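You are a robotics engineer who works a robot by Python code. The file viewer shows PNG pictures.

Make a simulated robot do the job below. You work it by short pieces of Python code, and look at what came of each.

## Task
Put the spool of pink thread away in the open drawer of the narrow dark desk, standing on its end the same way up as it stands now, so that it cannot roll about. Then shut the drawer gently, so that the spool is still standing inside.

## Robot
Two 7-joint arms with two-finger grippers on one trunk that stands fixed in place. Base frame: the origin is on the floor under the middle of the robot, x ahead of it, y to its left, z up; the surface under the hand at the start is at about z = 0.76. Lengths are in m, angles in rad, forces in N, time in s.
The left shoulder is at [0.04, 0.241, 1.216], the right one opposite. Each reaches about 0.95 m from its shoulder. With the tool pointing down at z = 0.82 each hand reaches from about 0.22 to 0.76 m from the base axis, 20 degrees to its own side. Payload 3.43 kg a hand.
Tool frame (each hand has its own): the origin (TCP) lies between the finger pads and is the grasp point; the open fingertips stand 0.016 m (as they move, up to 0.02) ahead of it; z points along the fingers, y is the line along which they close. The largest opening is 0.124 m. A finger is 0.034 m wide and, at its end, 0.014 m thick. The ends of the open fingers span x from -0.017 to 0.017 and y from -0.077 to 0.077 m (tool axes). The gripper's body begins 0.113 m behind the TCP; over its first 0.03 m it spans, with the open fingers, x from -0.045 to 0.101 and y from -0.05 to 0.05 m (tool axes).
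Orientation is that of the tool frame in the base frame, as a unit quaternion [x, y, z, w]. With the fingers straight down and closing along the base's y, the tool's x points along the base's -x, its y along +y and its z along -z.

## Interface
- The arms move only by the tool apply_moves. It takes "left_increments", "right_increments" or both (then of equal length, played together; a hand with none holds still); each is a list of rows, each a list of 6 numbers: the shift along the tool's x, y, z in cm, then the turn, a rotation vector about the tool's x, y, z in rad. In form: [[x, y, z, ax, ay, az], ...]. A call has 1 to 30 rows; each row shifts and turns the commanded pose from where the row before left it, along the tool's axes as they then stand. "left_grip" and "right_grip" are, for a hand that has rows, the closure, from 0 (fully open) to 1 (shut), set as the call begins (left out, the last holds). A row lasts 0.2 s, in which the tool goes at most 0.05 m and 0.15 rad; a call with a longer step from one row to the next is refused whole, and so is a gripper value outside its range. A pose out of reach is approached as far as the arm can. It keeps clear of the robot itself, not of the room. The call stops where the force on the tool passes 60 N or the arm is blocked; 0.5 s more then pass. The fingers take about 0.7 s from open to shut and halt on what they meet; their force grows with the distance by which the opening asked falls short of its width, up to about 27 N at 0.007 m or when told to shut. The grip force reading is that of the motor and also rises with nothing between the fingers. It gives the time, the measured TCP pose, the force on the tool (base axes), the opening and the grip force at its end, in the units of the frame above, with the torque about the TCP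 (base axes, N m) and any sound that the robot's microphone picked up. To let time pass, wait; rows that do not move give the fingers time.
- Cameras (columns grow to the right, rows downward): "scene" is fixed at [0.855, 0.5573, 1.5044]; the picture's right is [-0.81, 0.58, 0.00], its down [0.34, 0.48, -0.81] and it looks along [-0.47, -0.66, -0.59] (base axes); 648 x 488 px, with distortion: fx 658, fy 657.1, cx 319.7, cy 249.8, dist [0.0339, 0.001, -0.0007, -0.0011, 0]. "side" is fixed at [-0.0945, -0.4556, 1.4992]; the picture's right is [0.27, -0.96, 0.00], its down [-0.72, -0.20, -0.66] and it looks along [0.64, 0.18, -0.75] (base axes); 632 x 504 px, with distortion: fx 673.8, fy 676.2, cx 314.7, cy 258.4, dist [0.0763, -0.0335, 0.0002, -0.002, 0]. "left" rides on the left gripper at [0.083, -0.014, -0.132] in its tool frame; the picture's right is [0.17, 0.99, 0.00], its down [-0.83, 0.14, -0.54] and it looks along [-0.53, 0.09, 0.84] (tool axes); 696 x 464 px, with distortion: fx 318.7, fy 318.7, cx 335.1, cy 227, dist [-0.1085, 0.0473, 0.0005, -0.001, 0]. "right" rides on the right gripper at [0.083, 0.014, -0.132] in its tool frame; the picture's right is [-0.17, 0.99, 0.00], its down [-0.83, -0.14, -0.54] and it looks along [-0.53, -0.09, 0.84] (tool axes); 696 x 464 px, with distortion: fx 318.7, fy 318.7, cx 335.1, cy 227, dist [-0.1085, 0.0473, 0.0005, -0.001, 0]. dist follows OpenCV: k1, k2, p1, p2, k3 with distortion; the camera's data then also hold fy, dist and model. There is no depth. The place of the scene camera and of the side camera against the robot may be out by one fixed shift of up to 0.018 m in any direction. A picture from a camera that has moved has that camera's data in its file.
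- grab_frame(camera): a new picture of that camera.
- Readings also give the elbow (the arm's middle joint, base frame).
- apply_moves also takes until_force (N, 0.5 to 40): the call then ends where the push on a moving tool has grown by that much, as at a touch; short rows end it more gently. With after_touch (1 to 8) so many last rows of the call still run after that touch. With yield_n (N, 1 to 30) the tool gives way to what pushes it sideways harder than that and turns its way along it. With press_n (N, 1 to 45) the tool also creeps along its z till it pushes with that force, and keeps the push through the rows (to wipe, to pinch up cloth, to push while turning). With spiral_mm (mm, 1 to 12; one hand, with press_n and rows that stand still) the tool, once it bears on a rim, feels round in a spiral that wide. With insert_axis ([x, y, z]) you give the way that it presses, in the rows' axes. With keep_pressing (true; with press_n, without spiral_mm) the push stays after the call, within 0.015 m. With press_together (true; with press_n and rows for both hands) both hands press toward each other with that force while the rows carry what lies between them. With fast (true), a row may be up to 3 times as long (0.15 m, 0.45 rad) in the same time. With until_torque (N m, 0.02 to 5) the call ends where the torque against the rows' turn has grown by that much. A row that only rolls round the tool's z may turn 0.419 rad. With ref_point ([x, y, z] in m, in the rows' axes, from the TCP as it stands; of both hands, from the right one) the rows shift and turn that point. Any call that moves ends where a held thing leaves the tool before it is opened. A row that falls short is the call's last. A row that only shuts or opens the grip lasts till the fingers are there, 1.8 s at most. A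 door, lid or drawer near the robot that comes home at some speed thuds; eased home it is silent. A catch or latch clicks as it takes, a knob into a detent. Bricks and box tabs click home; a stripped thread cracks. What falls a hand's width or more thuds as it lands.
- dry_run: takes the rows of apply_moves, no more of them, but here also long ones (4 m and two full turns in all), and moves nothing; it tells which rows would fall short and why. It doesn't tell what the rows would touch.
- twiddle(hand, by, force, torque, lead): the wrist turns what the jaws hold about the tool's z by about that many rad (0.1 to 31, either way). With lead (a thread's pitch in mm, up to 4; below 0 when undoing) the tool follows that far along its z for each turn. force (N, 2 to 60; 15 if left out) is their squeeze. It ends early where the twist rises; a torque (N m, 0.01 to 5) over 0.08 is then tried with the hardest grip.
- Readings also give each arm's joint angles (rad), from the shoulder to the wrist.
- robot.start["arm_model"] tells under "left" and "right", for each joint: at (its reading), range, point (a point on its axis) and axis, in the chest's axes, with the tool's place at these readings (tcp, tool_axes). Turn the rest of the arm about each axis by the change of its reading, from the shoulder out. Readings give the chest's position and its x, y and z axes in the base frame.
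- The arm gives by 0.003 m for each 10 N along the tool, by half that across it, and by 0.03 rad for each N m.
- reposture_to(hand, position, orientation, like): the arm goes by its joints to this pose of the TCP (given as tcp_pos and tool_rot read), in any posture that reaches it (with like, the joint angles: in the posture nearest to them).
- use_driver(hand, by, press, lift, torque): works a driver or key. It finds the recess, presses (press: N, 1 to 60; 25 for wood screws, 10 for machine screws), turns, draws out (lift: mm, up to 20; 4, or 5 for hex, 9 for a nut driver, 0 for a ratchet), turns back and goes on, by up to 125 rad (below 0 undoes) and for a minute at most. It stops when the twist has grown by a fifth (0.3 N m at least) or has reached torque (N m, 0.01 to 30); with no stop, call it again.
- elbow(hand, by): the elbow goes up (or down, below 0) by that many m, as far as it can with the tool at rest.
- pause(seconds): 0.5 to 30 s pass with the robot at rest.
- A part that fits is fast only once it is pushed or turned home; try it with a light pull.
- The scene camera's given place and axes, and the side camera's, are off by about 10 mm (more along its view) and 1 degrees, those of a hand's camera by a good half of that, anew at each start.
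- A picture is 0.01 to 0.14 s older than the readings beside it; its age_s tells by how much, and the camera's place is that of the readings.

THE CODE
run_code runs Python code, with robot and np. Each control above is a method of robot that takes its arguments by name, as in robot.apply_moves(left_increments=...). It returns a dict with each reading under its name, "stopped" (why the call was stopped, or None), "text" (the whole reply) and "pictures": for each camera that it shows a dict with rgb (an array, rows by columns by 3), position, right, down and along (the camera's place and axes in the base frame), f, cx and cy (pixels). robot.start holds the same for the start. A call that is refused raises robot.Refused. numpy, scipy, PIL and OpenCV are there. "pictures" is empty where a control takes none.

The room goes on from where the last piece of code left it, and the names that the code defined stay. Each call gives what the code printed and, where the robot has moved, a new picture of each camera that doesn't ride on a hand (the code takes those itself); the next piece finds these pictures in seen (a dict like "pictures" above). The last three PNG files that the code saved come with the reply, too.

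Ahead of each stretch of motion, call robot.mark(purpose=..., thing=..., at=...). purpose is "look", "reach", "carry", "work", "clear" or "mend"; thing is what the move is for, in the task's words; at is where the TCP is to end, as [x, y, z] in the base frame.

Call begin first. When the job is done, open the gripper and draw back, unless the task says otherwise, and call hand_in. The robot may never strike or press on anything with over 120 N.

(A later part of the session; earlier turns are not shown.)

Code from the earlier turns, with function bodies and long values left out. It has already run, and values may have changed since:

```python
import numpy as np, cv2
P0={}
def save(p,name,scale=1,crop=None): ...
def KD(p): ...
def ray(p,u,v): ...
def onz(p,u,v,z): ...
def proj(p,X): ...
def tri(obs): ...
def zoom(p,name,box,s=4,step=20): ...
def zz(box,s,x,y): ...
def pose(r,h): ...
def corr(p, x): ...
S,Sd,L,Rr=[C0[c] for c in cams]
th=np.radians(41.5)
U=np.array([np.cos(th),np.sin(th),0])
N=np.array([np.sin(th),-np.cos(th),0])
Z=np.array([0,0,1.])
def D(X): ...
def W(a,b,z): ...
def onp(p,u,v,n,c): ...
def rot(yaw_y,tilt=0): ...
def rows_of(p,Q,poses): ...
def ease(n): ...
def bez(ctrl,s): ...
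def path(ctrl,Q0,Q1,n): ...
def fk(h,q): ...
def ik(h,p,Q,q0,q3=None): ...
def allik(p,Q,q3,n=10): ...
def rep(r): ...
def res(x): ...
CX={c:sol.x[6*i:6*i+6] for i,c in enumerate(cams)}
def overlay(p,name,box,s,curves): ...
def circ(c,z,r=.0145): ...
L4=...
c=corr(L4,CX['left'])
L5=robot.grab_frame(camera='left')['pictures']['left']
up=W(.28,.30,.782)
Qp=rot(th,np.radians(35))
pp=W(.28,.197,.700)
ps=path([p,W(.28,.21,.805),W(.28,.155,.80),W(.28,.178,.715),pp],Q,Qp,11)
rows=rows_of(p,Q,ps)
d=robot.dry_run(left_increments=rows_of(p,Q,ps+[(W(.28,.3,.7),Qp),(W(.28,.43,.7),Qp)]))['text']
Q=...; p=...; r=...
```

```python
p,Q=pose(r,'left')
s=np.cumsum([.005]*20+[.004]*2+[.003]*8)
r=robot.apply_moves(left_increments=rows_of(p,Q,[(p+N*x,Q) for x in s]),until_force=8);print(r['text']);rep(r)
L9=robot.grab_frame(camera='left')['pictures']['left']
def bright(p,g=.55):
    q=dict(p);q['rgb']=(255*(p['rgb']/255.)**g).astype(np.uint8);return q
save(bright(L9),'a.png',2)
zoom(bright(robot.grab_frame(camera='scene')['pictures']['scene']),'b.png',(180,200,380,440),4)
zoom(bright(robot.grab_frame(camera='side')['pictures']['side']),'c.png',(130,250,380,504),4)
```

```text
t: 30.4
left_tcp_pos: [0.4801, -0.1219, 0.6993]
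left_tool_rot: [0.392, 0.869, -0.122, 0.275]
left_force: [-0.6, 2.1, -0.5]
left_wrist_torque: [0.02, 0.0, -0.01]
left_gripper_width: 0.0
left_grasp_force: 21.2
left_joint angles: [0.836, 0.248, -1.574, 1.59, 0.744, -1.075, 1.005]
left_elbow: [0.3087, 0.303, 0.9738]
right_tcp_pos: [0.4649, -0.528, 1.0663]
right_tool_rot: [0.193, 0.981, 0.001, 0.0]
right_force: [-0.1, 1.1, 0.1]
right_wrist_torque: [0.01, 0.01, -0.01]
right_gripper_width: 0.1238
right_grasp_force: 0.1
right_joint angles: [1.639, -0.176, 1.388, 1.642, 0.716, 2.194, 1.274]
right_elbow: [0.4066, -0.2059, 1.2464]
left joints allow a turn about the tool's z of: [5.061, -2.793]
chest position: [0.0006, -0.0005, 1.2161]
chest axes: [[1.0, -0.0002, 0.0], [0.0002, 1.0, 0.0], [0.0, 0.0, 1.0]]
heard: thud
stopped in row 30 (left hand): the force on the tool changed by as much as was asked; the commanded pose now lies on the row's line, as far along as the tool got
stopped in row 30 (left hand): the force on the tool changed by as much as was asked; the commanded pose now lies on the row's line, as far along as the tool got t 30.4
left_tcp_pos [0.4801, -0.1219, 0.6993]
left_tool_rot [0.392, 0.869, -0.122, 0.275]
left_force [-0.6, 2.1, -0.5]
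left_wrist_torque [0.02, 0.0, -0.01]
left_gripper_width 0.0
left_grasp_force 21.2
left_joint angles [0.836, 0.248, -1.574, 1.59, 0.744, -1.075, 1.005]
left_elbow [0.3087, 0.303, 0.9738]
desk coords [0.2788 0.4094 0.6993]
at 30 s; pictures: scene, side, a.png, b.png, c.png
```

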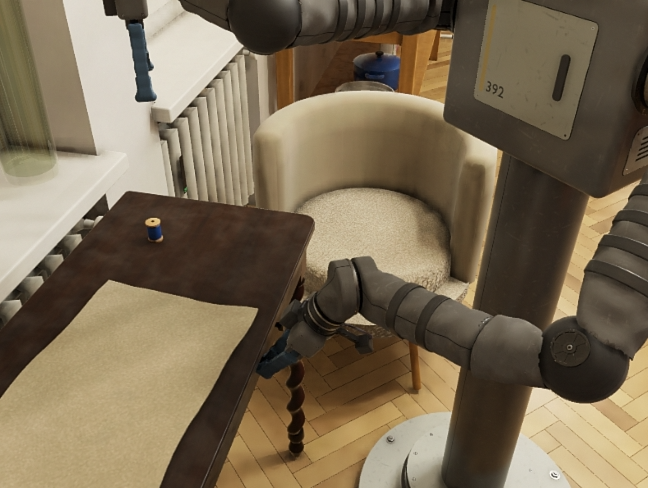

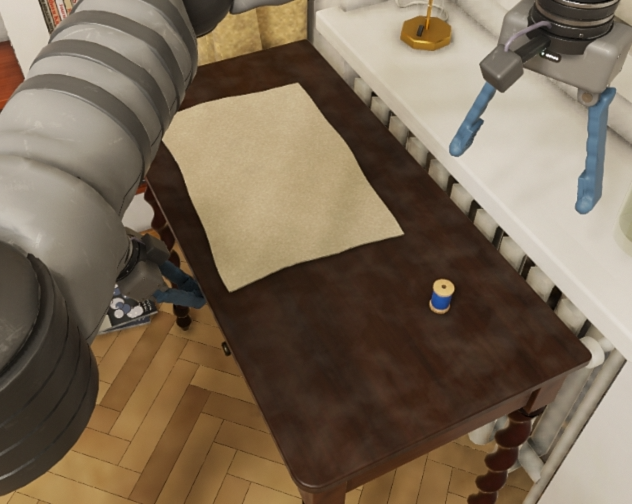

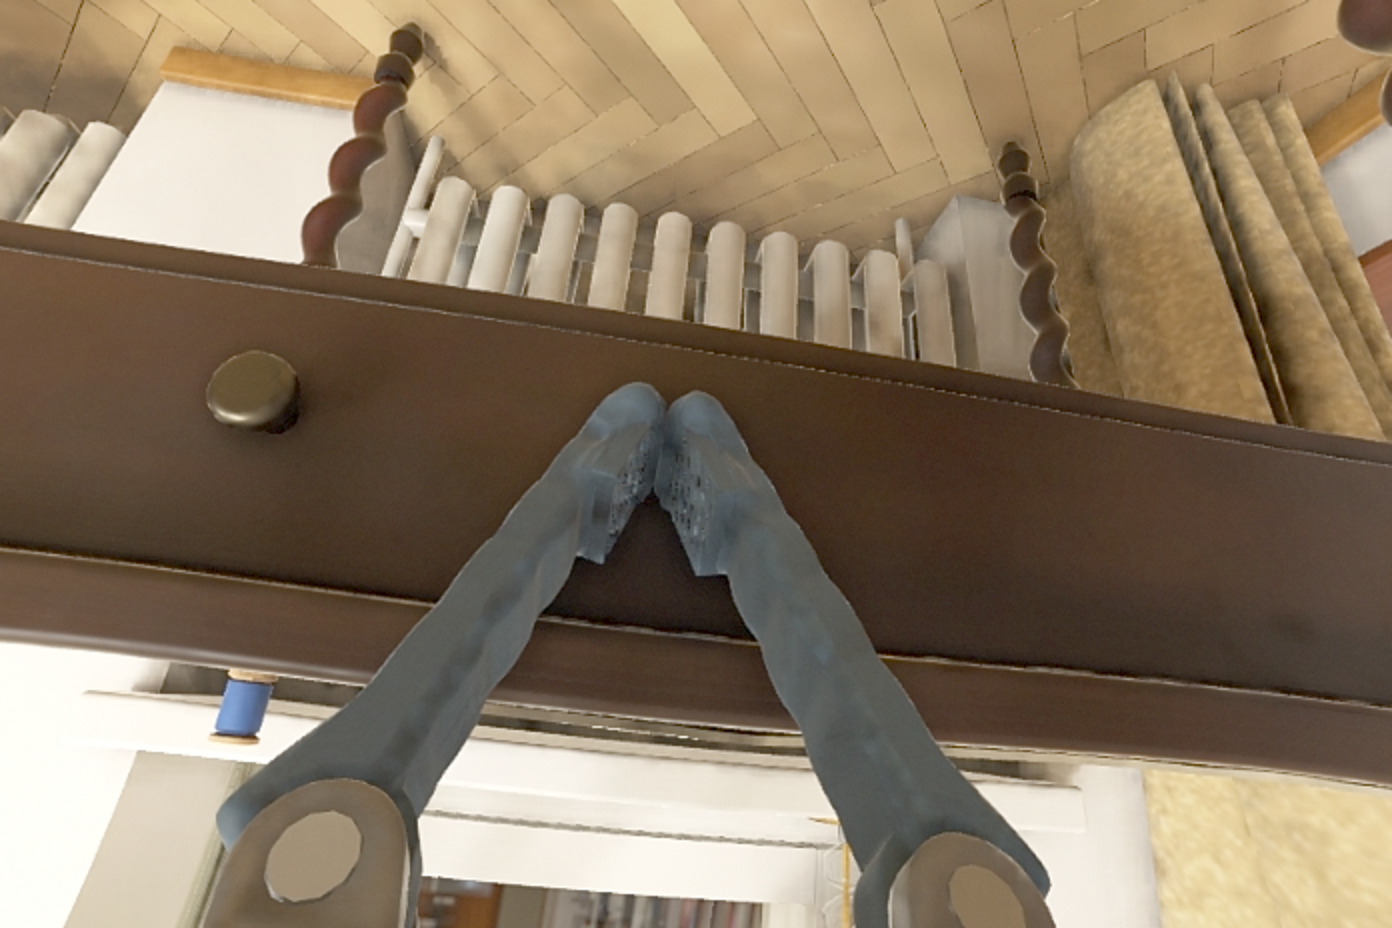

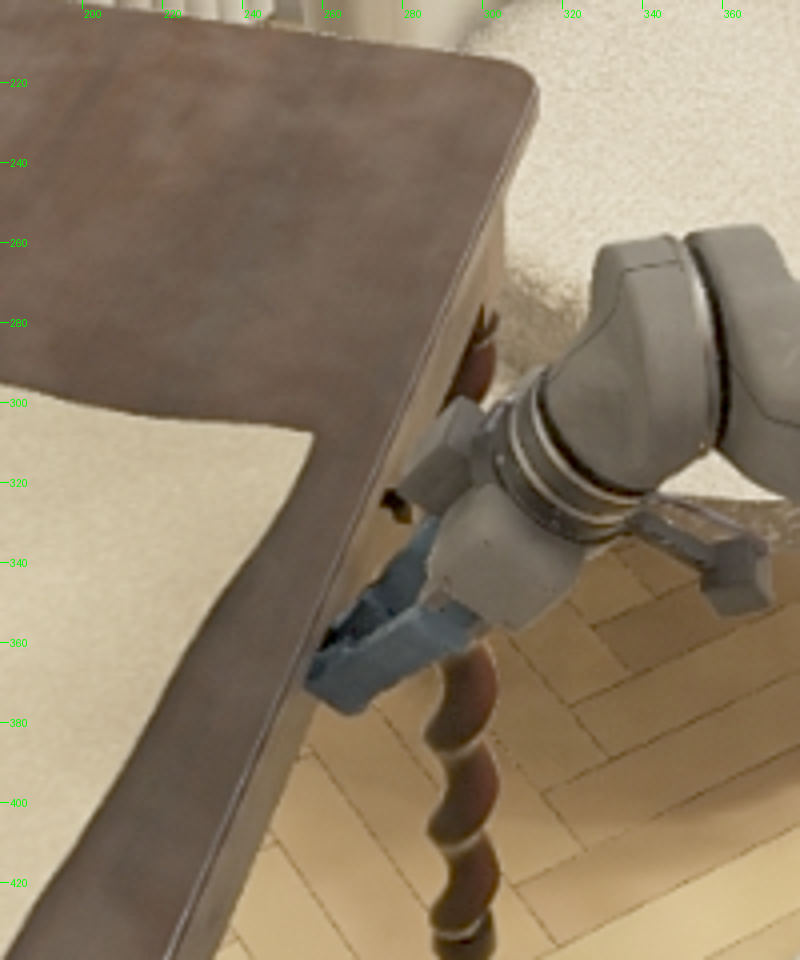

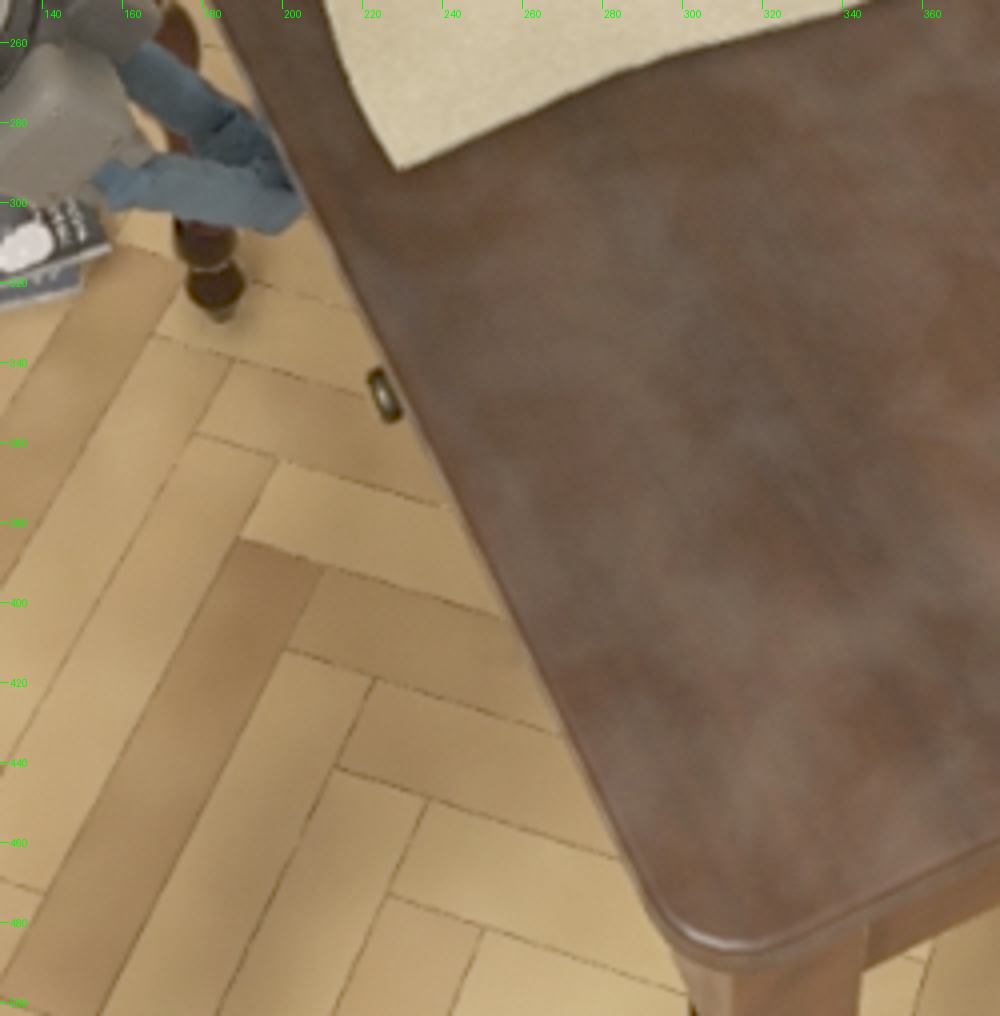

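```python
p,Q=pose(r,'left')
end=W(.29,.26,.78)
robot.mark(purpose='clear',thing='drawer',at=end.tolist())
r=robot.apply_moves(left_increments=rows_of(p,Q,path([p,p-N*.08+Z*.005,end],Q,Q,8)),left_grip=0);rep(r)
print([l for l in r['text'].split('\n') if 'heard' in l])
L10=robot.grab_frame(camera='left')['pictures']['left']
save(bright(L10),'a.png',2)
S1=robot.grab_frame(camera='scene')['pictures']['scene']
zoom(bright(S1),'b.png',(230,200,350,360),7)
```

```text
None t 32.4
left_tcp_pos [0.389, -0.0035, 0.7823]
left_tool_rot [0.392, 0.869, -0.124, 0.274]
left_force [-0.3, -0.8, -0.3]
left_wrist_torque [-0.01, 0.0, -0.01]
left_gripper_width 0.1237
left_grasp_force 0.0
left_joint angles [0.813, 0.639, -1.553, 2.203, 0.768, -1.328, 1.182]
left_elbow [0.271, 0.4359, 1.0002]
desk coords [0.289  0.2604 0.7823]
[]
at 32 s; pictures: scene, side, a.png, b.png
```

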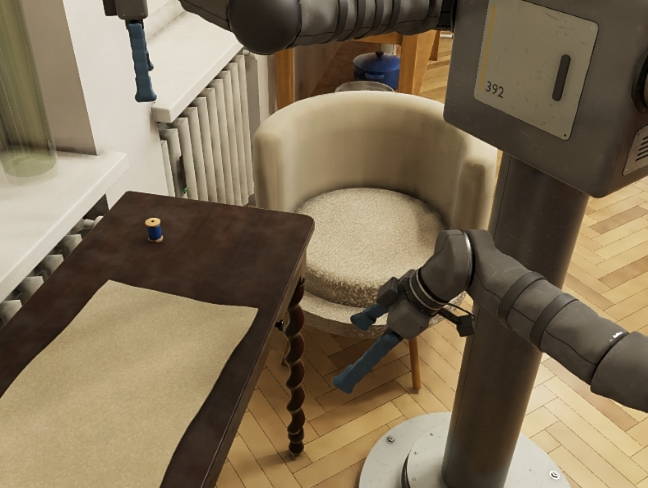

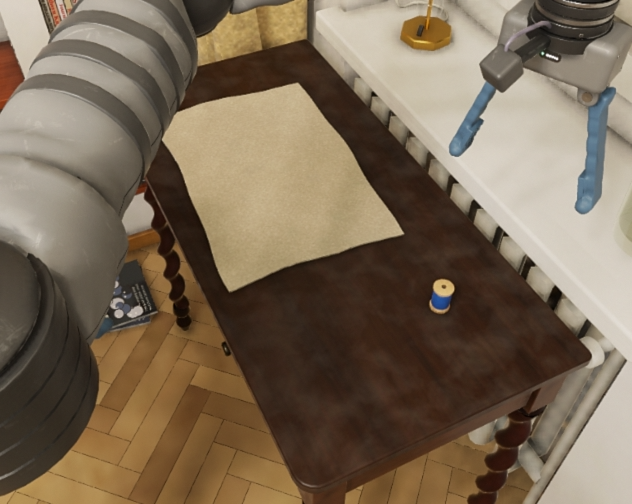

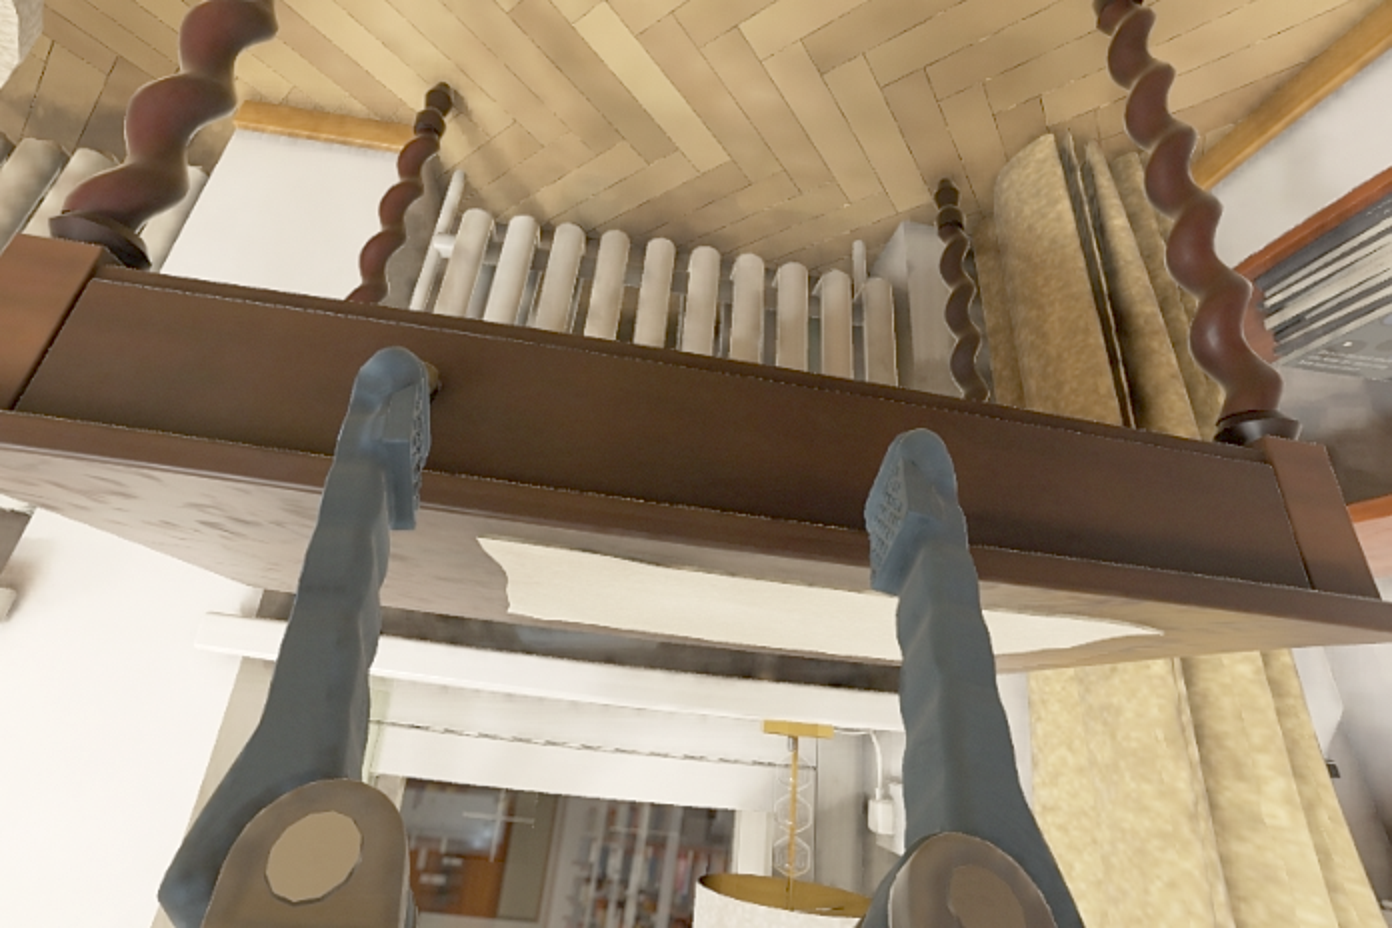

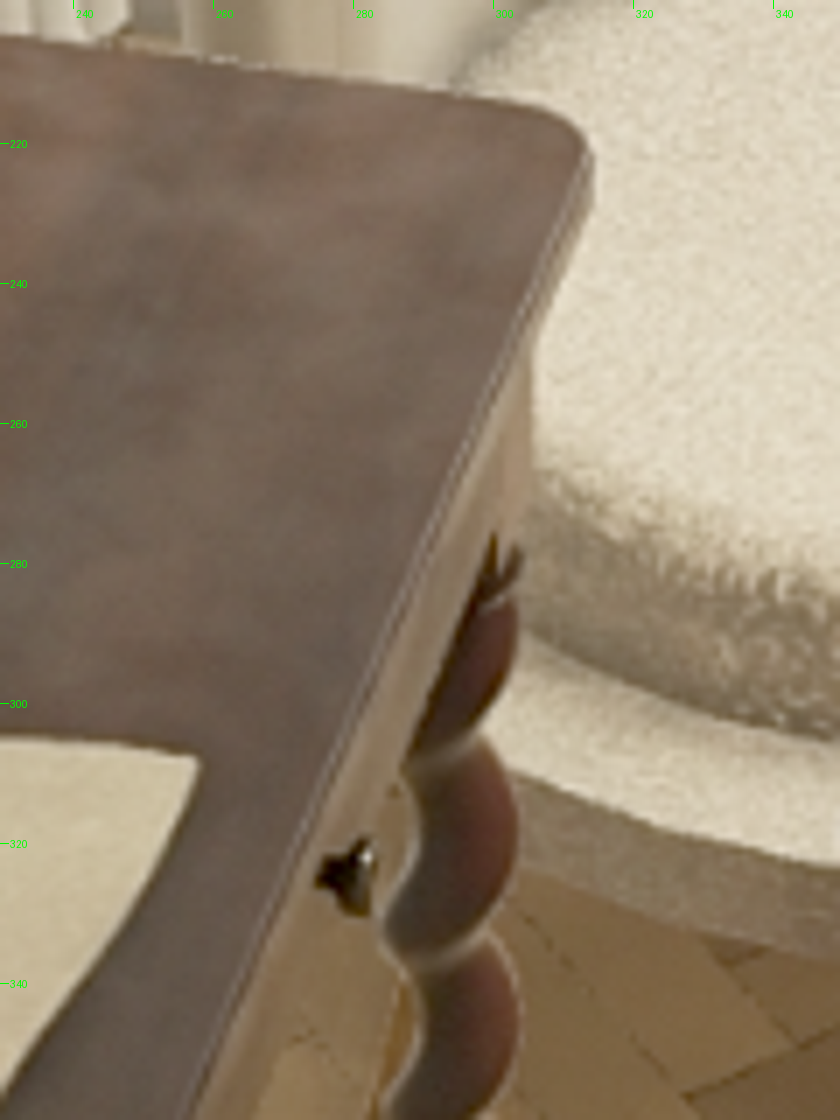

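Request:
hand_in()

```text
Handed in.
```

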